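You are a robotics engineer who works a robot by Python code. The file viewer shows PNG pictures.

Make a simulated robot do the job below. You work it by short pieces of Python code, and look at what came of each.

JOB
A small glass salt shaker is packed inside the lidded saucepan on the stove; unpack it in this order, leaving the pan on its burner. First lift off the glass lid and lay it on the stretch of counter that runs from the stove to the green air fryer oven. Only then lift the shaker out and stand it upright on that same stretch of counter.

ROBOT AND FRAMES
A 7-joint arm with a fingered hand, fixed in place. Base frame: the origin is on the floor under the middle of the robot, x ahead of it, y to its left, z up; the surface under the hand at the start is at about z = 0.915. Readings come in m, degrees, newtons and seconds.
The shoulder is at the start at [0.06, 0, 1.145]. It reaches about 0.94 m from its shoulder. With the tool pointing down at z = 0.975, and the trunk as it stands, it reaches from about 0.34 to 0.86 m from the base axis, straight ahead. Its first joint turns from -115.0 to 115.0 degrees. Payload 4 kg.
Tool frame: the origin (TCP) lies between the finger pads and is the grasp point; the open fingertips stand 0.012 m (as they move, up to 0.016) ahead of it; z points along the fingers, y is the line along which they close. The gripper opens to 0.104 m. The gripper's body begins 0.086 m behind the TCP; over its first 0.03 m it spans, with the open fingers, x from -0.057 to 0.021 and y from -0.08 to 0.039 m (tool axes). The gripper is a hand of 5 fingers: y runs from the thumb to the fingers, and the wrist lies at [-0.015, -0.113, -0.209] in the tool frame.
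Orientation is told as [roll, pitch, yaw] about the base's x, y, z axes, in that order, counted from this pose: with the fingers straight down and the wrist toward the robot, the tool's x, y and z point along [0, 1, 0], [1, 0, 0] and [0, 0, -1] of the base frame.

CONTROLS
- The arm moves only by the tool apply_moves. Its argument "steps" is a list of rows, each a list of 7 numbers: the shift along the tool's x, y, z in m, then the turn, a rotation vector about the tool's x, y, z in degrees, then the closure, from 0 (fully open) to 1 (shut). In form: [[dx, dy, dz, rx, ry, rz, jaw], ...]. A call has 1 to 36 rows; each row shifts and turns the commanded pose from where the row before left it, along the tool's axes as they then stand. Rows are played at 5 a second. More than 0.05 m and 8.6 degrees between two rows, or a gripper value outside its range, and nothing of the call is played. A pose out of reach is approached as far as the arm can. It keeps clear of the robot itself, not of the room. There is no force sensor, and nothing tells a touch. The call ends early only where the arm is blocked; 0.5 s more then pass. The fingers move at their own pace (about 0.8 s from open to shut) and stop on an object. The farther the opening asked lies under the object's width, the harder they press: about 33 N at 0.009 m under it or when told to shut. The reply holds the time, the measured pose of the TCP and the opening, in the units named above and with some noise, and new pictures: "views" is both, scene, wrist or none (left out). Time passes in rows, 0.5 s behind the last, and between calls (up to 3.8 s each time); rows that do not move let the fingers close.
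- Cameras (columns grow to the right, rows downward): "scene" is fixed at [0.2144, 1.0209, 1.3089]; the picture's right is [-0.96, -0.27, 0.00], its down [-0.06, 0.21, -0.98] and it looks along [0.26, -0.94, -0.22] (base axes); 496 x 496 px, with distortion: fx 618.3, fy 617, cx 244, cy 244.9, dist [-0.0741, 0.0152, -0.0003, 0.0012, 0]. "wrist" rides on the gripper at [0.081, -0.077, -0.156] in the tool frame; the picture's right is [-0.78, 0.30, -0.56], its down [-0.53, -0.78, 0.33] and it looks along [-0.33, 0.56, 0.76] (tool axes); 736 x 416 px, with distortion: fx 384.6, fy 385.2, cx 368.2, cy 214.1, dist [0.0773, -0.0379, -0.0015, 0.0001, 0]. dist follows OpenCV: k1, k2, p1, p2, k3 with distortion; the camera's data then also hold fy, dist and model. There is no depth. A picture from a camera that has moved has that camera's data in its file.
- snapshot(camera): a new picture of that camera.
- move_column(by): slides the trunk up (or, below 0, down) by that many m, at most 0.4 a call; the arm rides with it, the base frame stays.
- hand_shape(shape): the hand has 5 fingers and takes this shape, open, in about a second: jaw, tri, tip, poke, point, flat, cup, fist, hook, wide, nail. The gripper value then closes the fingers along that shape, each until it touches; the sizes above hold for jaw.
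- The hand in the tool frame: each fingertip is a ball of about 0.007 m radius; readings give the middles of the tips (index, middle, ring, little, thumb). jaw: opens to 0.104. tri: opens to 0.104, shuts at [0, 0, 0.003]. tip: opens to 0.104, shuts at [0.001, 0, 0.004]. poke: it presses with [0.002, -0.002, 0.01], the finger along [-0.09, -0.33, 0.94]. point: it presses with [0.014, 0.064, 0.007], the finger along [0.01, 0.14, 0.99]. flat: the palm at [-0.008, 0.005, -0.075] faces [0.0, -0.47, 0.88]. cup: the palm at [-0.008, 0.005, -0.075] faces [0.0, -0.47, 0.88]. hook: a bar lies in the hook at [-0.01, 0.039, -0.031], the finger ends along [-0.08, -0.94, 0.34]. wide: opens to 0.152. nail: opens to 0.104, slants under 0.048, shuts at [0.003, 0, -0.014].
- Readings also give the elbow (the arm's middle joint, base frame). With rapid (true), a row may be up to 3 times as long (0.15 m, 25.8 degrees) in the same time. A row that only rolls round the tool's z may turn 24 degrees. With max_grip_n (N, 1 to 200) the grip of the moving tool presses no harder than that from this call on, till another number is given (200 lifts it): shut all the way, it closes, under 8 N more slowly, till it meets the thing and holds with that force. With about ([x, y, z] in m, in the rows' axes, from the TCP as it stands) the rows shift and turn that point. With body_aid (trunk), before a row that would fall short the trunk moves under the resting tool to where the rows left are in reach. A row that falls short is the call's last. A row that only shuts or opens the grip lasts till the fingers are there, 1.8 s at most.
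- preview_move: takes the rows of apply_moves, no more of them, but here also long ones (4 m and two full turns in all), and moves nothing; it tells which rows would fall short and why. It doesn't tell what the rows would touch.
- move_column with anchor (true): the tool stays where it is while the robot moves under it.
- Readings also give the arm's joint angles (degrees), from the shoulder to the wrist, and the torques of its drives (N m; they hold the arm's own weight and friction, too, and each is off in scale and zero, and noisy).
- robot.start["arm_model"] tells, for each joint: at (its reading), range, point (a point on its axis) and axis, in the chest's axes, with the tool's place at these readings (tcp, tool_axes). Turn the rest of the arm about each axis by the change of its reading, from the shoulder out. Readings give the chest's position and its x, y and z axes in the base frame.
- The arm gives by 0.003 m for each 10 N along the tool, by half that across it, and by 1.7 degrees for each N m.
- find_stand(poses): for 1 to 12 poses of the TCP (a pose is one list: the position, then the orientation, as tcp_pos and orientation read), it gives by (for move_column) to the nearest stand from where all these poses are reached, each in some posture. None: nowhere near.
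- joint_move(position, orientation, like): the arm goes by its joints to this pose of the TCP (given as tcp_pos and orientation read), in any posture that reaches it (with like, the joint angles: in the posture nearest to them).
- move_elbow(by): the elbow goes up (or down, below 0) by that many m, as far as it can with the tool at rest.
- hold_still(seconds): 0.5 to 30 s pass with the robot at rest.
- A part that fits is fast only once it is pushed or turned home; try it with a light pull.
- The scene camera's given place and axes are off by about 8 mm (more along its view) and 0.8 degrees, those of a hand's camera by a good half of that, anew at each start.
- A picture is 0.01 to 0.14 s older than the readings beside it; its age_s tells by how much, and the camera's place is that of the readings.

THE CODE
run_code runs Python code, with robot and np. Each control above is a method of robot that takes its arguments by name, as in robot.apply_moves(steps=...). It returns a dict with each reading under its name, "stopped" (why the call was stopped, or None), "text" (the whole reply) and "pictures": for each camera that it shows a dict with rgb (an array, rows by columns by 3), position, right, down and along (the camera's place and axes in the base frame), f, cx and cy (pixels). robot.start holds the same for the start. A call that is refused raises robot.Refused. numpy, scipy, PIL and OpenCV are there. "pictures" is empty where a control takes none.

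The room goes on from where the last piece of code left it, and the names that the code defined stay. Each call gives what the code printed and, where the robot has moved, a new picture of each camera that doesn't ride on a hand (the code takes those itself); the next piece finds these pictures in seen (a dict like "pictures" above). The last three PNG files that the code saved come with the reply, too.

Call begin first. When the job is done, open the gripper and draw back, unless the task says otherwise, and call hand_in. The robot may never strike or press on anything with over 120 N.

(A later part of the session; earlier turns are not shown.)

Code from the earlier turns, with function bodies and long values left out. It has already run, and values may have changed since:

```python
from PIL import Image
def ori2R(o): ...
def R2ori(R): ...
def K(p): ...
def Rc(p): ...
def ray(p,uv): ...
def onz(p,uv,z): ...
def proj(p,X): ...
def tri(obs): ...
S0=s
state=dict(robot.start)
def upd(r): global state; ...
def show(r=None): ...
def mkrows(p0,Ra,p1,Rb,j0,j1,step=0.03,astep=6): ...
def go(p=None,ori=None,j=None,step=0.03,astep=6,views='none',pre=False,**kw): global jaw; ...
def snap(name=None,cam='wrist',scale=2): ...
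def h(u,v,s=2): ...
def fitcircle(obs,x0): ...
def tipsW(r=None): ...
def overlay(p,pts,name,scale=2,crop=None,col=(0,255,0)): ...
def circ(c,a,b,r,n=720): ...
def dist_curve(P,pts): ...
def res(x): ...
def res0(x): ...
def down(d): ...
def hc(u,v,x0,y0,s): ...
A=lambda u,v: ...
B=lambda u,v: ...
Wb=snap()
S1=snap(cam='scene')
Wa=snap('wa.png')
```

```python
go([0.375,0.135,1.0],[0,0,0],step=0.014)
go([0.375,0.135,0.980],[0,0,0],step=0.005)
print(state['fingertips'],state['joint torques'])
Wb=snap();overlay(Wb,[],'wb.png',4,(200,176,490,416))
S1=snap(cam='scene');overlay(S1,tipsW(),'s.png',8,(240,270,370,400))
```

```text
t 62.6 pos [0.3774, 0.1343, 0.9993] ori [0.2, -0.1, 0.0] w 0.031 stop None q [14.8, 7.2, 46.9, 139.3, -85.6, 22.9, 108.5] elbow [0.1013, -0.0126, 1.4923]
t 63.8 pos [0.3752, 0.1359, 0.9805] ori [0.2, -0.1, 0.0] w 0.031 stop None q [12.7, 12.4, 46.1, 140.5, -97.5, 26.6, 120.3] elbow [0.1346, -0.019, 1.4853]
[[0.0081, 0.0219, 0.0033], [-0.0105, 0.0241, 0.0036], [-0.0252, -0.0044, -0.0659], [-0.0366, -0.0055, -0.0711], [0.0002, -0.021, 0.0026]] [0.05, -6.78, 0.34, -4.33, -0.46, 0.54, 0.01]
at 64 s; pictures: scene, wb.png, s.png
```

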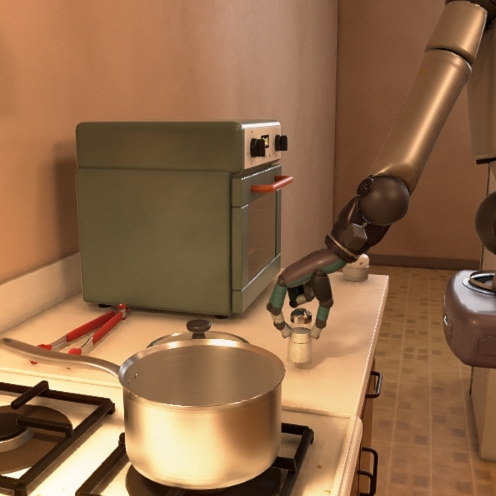

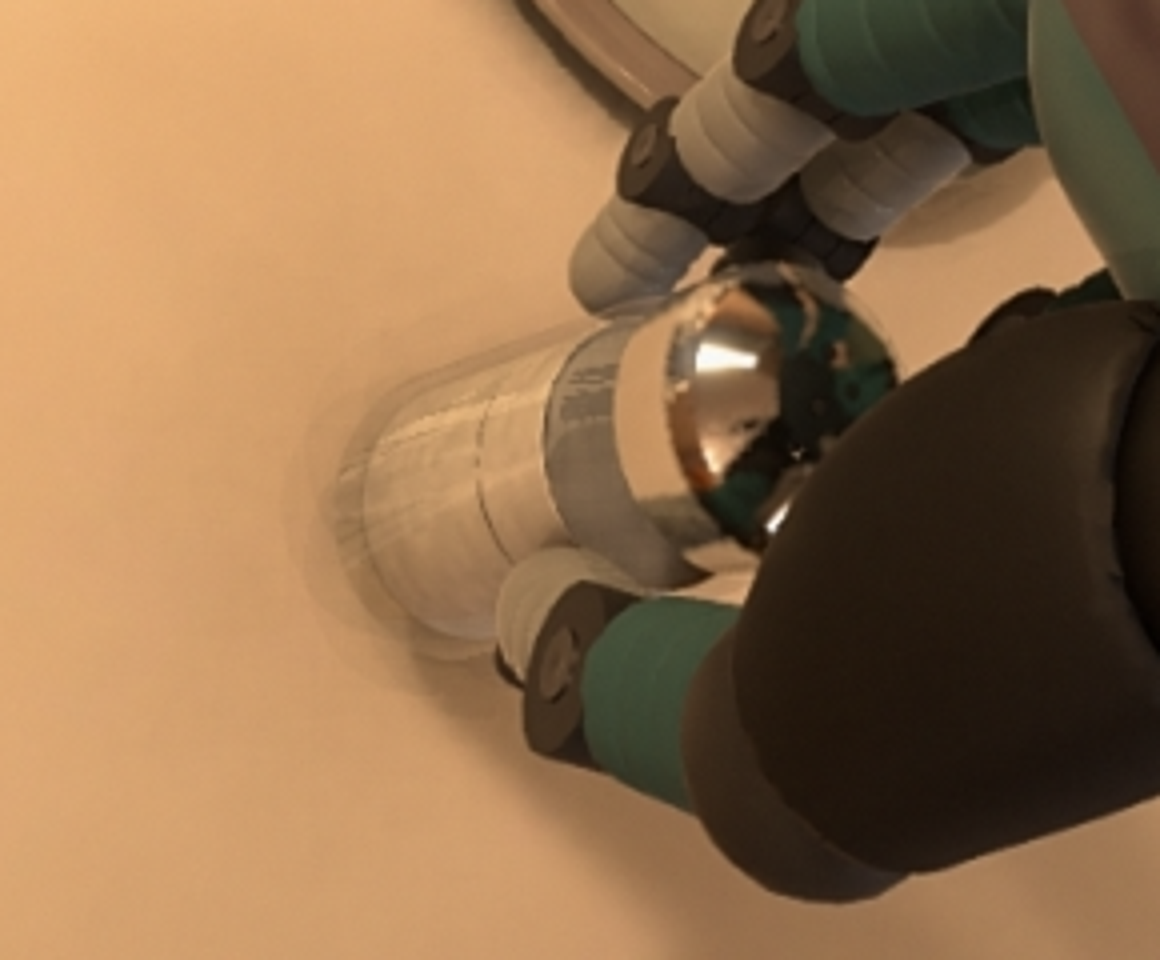

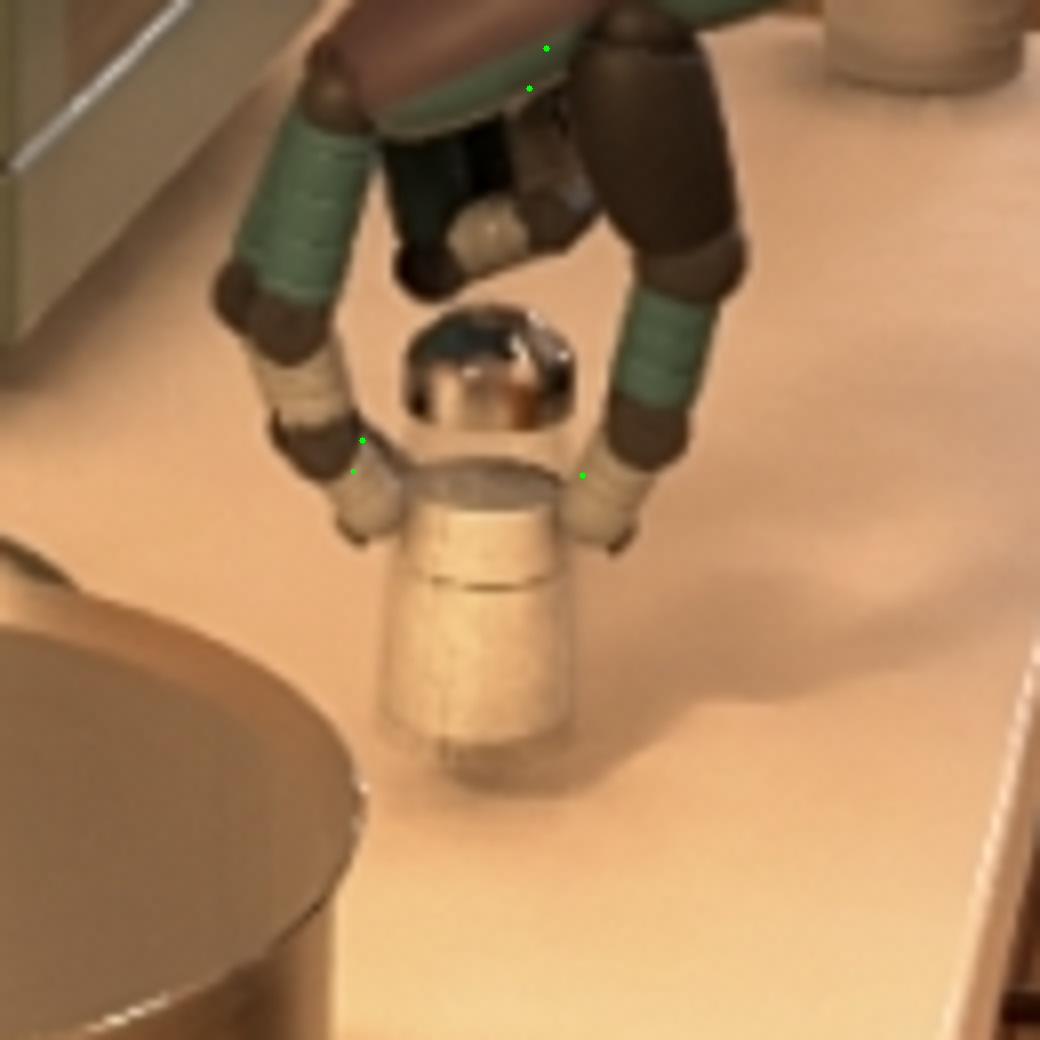

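```python
ims=[];t0=np.array(state['joint torques'])
for i in range(6):
    down(0.0025);p=snap(cam='scene');ims.append(p['rgb'][300:390,265:345])
    print(state['tcp_pos'],state['orientation'],state['grip_width'],state['joint torques'],state['fingertips'][0],state['fingertips'][4])
    if state['joint torques'][3]-t0[3]>0.9: break
while len(ims)<6: ims.append(ims[-1]*0)
Image.fromarray(np.vstack([np.hstack(ims[:3]),np.hstack(ims[3:])])).resize((1440,1080),Image.BICUBIC).save('s.png')
Wb=snap();overlay(Wb,[],'wb.png',4,(200,176,490,416))
```

```text
[0.3746, 0.1367, 0.9764] [0.1, -0.1, 0.0] 0.031 [0.13, -6.88, 0.79, -4.43, -0.48, 0.56, 0.04] [0.0081, 0.0219, 0.0033] [0.0002, -0.021, 0.0026]
[0.3741, 0.1358, 0.9764] [0.2, -0.1, -0.1] 0.031 [-0.04, -7.2, 0.24, -4.22, -0.44, 0.59, 0.05] [0.0081, 0.0219, 0.0033] [0.0002, -0.021, 0.0026]
[0.3748, 0.1353, 0.9731] [0.2, -0.1, 0.0] 0.031 [-0.11, -7.25, 0.58, -4.42, -0.49, 0.6, 0.06] [0.0081, 0.0219, 0.0033] [0.0002, -0.021, 0.0026]
[0.375, 0.1362, 0.9718] [0.2, -0.1, 0.0] 0.031 [-0.05, -7.37, 0.42, -4.28, -0.47, 0.6, 0.03] [0.0081, 0.0219, 0.0033] [0.0002, -0.021, 0.0026]
[0.3734, 0.1349, 0.9686] [0.2, -0.1, 0.0] 0.031 [0.94, -8.18, 0.18, -3.56, -0.41, 0.45, 0.03] [0.0081, 0.0219, 0.0033] [0.0002, -0.021, 0.0026]
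[0.3736, 0.1342, 0.9665] [0.2, -0.1, 0.0] 0.0312 [0.24, -5.59, -0.05, -2.41, -0.2, 0.45, -0.04] [0.0081, 0.0219, 0.0033] [0.0002, -0.021, 0.0026]
at 68 s; pictures: scene, s.png, wb.png
```

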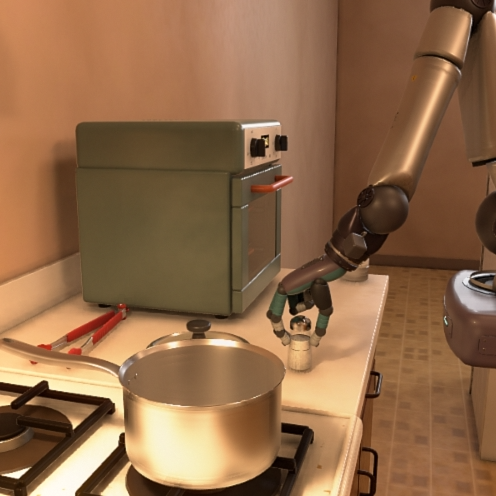

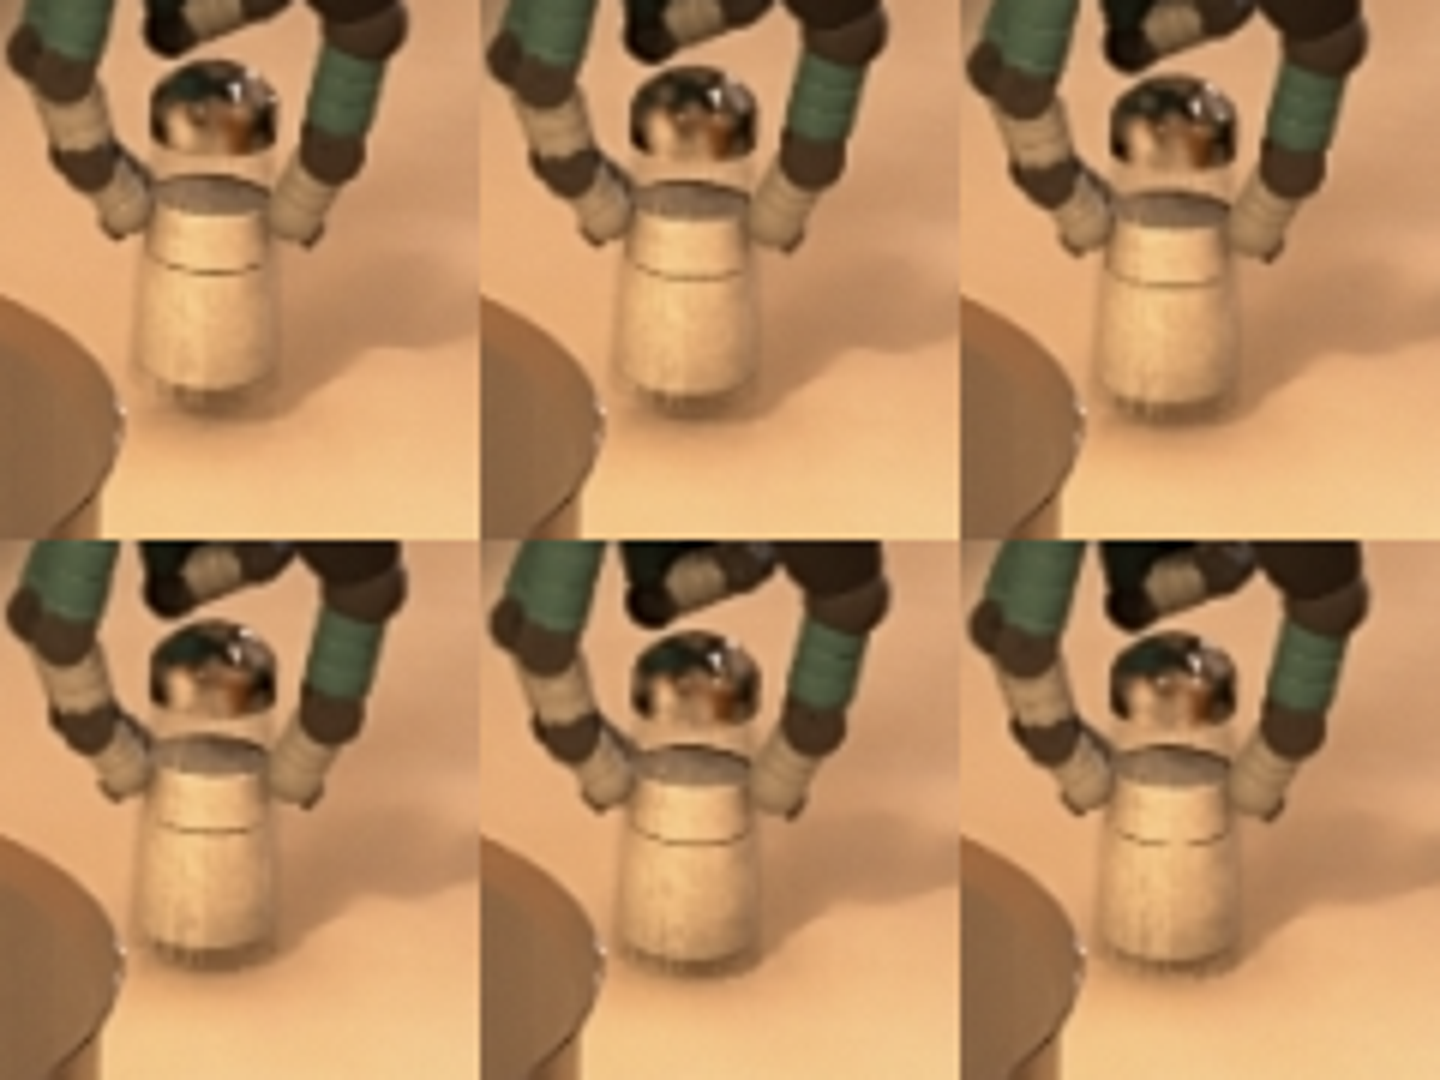

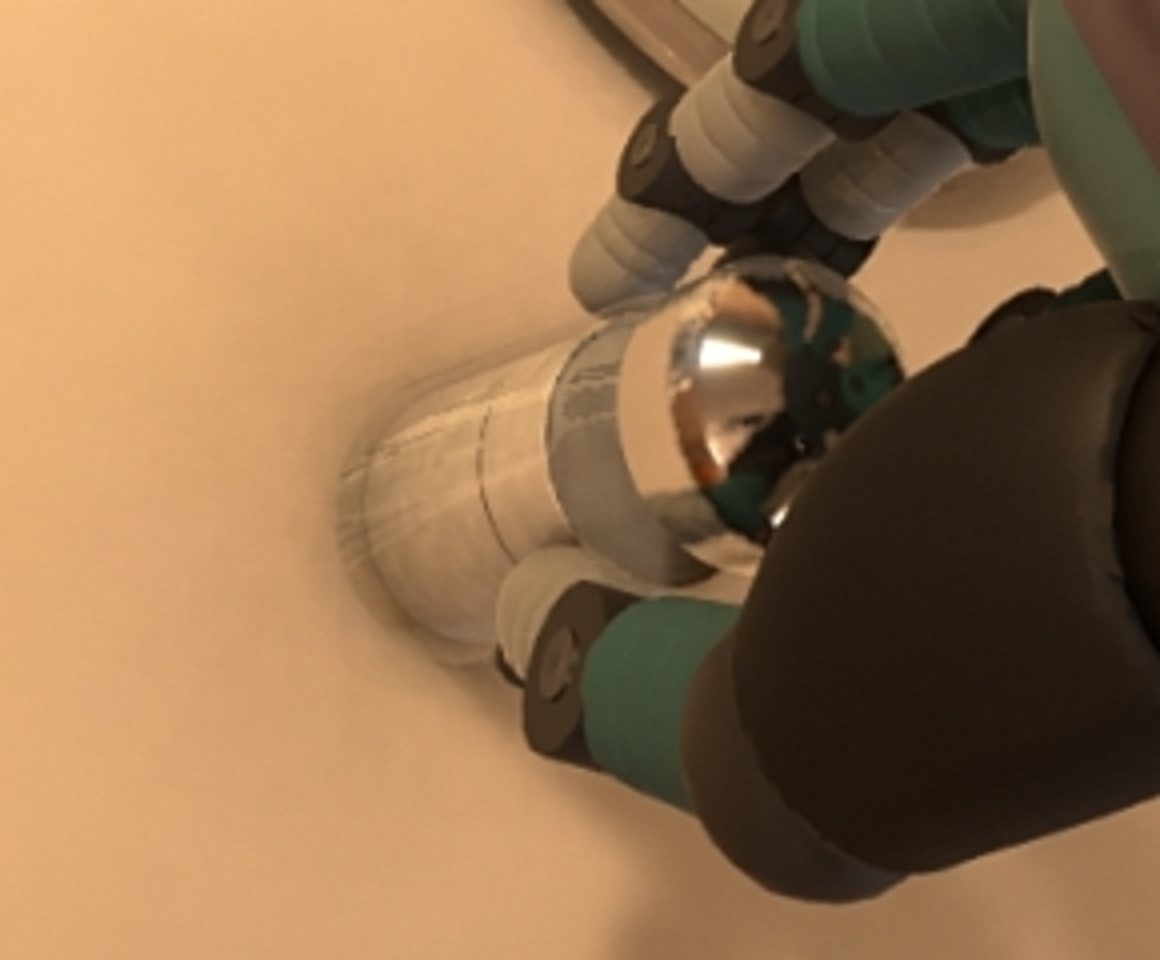

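```python
rows=[[0,0,-0.001,0,0,0,1.0]]+[[0,0,0,0,0,0,j] for j in (0.78,0.72,0.67,0.62,0.57,0.5,0.42,0.35,0.35)]
upd(robot.apply_moves(steps=rows));jaw=0.35;show()
Wb=snap();overlay(Wb,[],'wb.png',4,(200,176,490,416))
S1=snap(cam='scene');overlay(S1,[],'s.png',8,(240,270,370,400))
```

```text
t 71.6 pos [0.3737, 0.1338, 0.966] ori [0.2, -0.1, 0.0] w 0.0656 stop None q [12.0, 16.3, 45.5, 140.9, -104.5, 29.4, 126.3] elbow [0.156, -0.0221, 1.4795]
at 72 s; pictures: scene, wb.png, s.png
```

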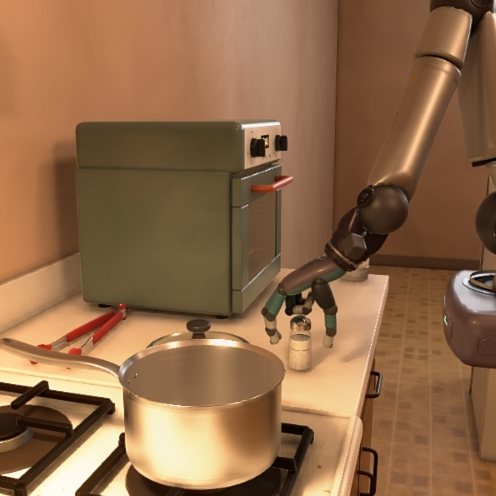

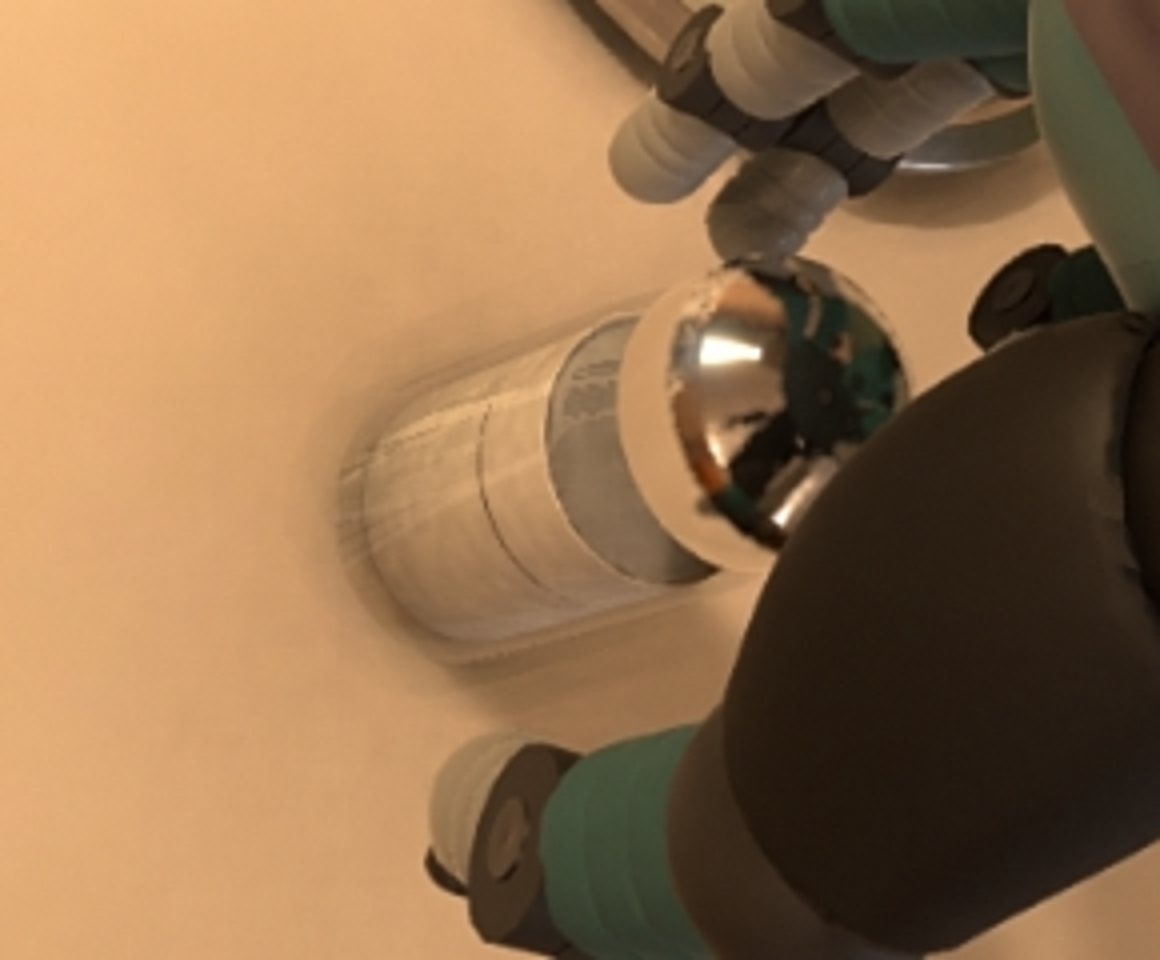

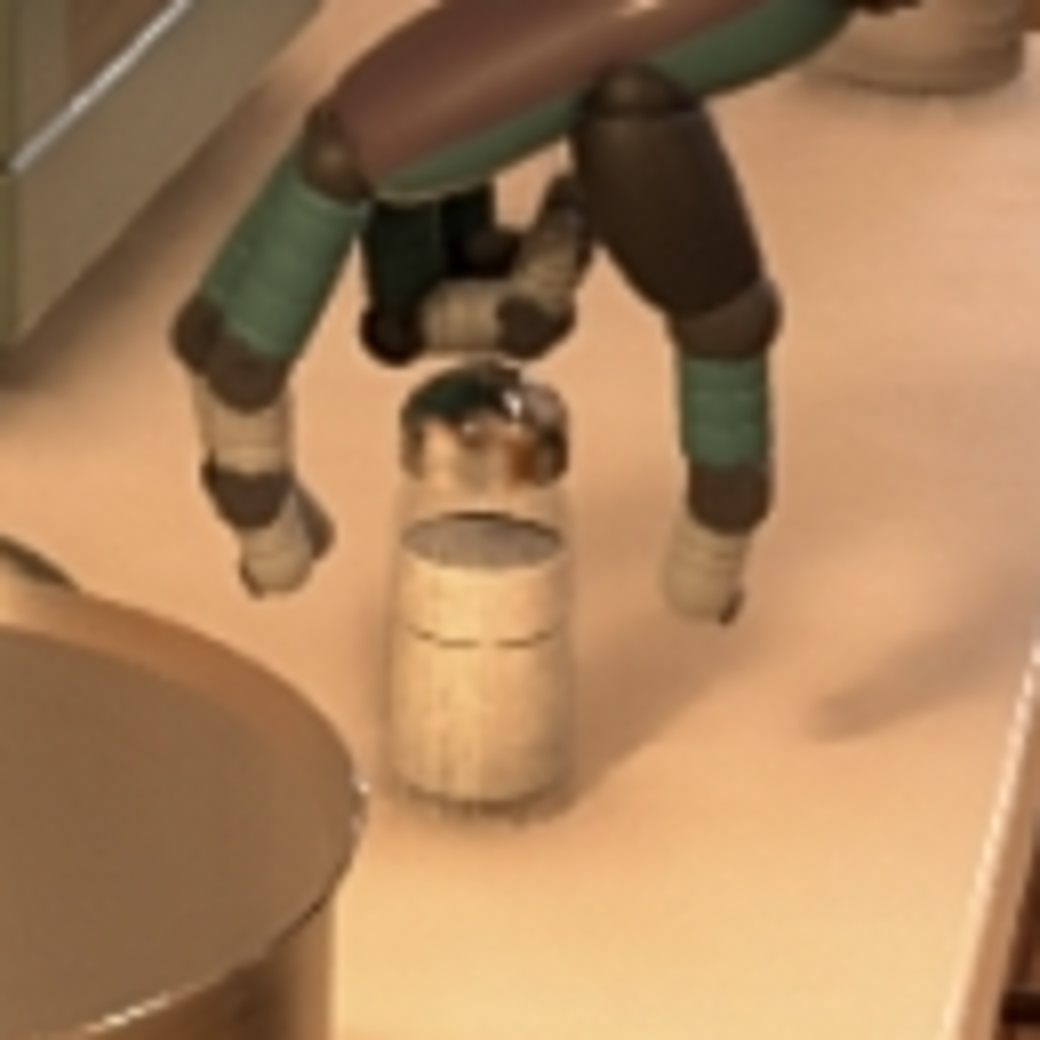

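```python
go([0.374,0.134,1.04],[0,0,0],step=0.008)
go([0.38,0.17,1.22],[0,0,0],j=0.0,step=0.02)
upd(robot.hold_still(seconds=2))
Wf=snap('w.png')
Sf=snap(cam='scene')
Image.fromarray(np.hstack([S0['rgb'],Sf['rgb']])).resize((1686,843),Image.LANCZOS).save('s.png')
```

```text
t 74.1 pos [0.3738, 0.1358, 1.0397] ori [-0.5, -0.2, 0.0] w 0.0657 stop None q [15.3, -4.1, 45.3, 137.2, -51.0, 20.0, 75.3] elbow [0.0376, 0.0094, 1.4969]
t 76.7 pos [0.3797, 0.1691, 1.2191] ori [0.2, 0.0, -0.1] w 0.0996 stop None q [-0.6, -17.4, 27.9, 113.6, -12.2, 49.6, 35.2] elbow [-0.0458, 0.0005, 1.4792]
at 79 s; pictures: scene, w.png, s.png
```

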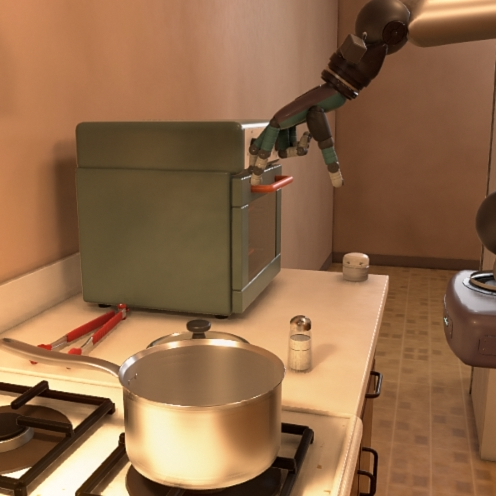

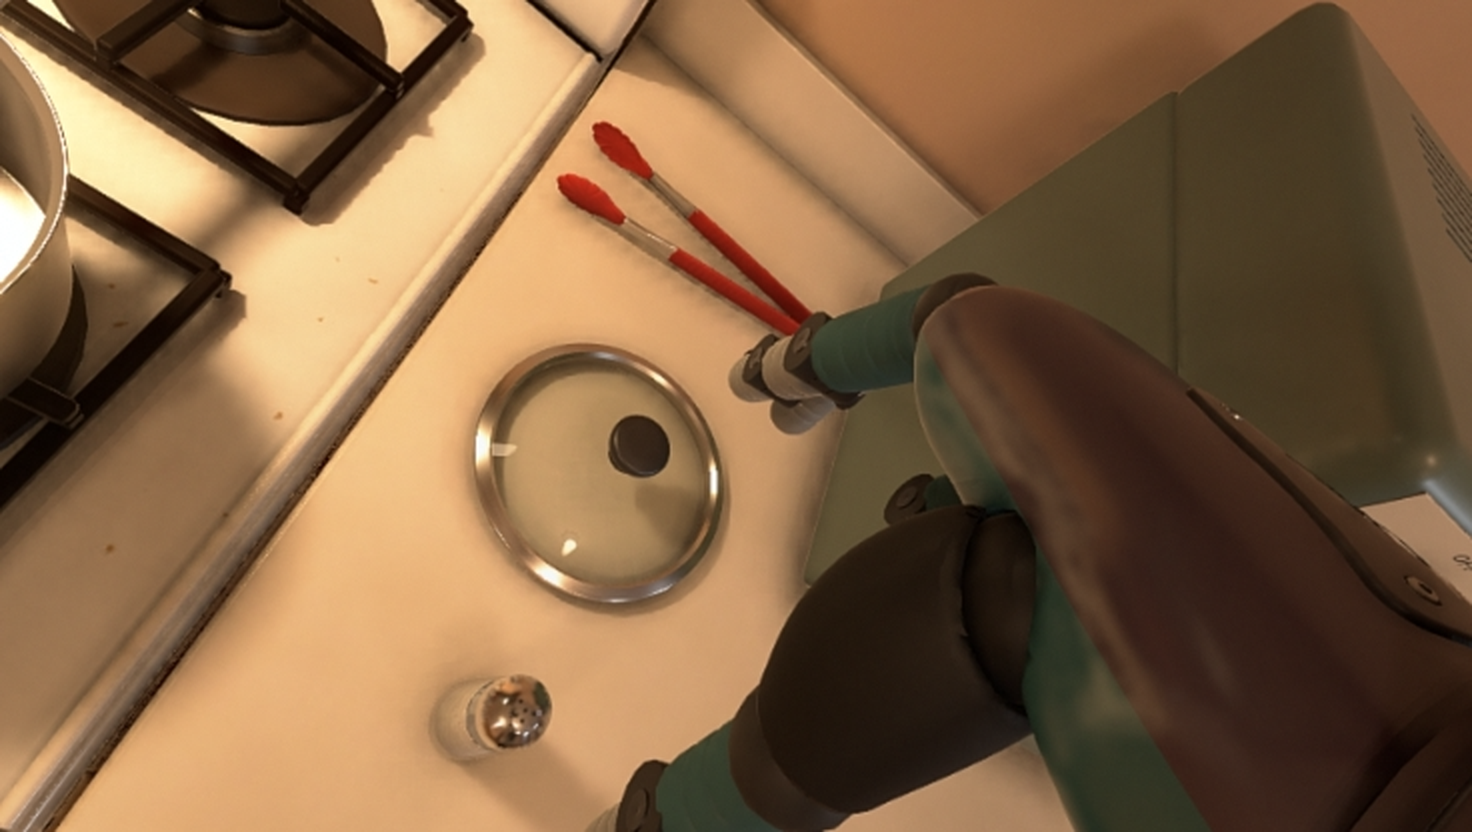

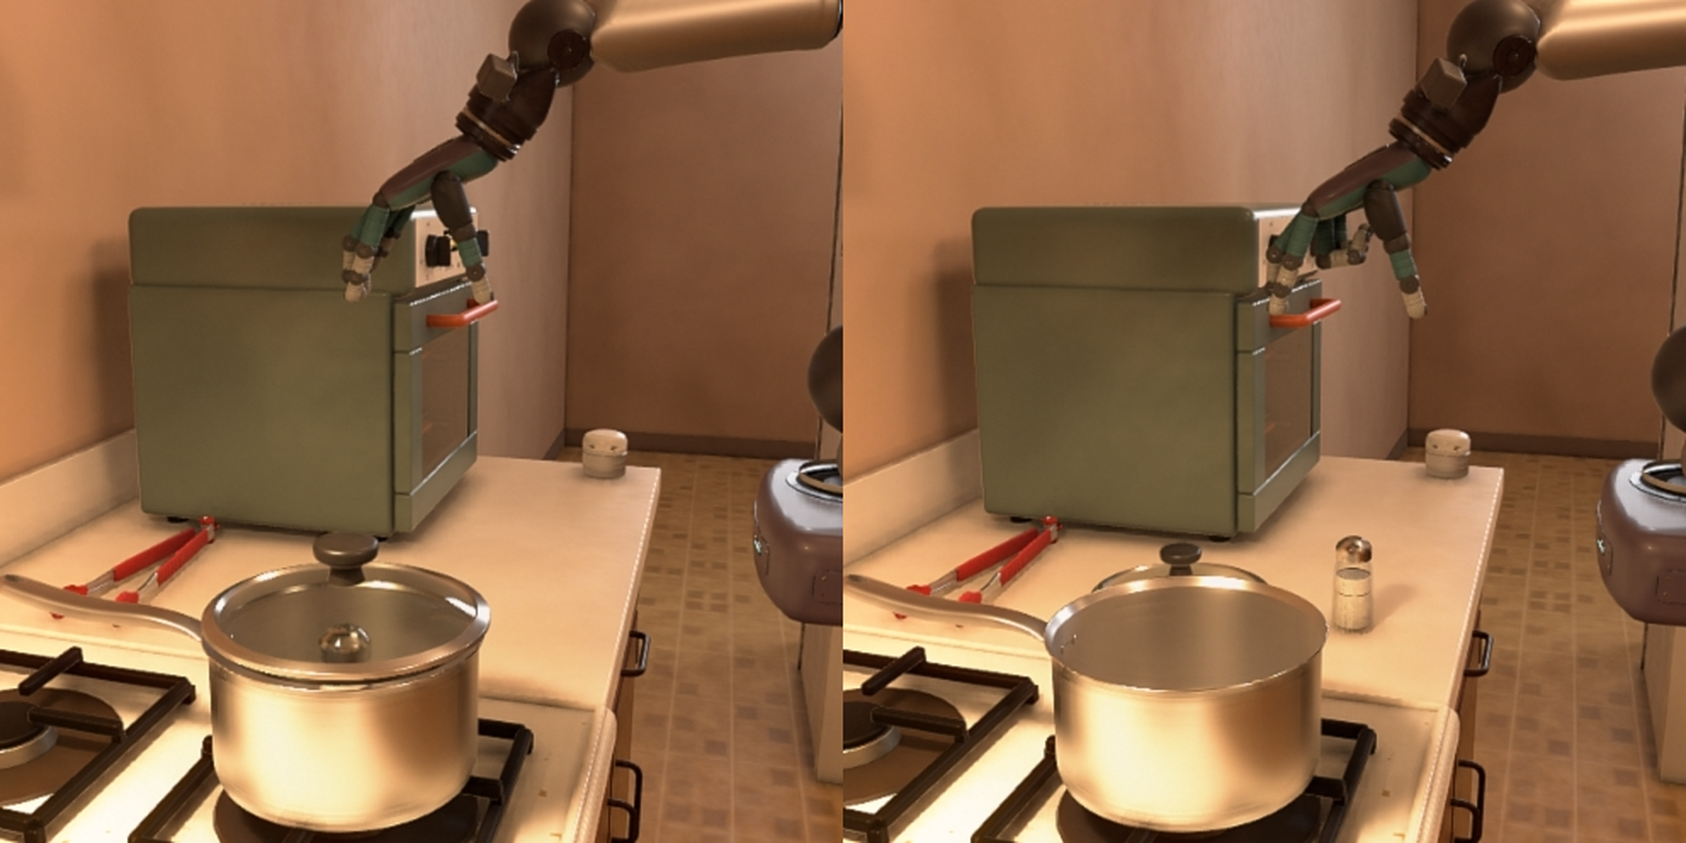

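Request:
hand_in()

```text
Handed in.
```

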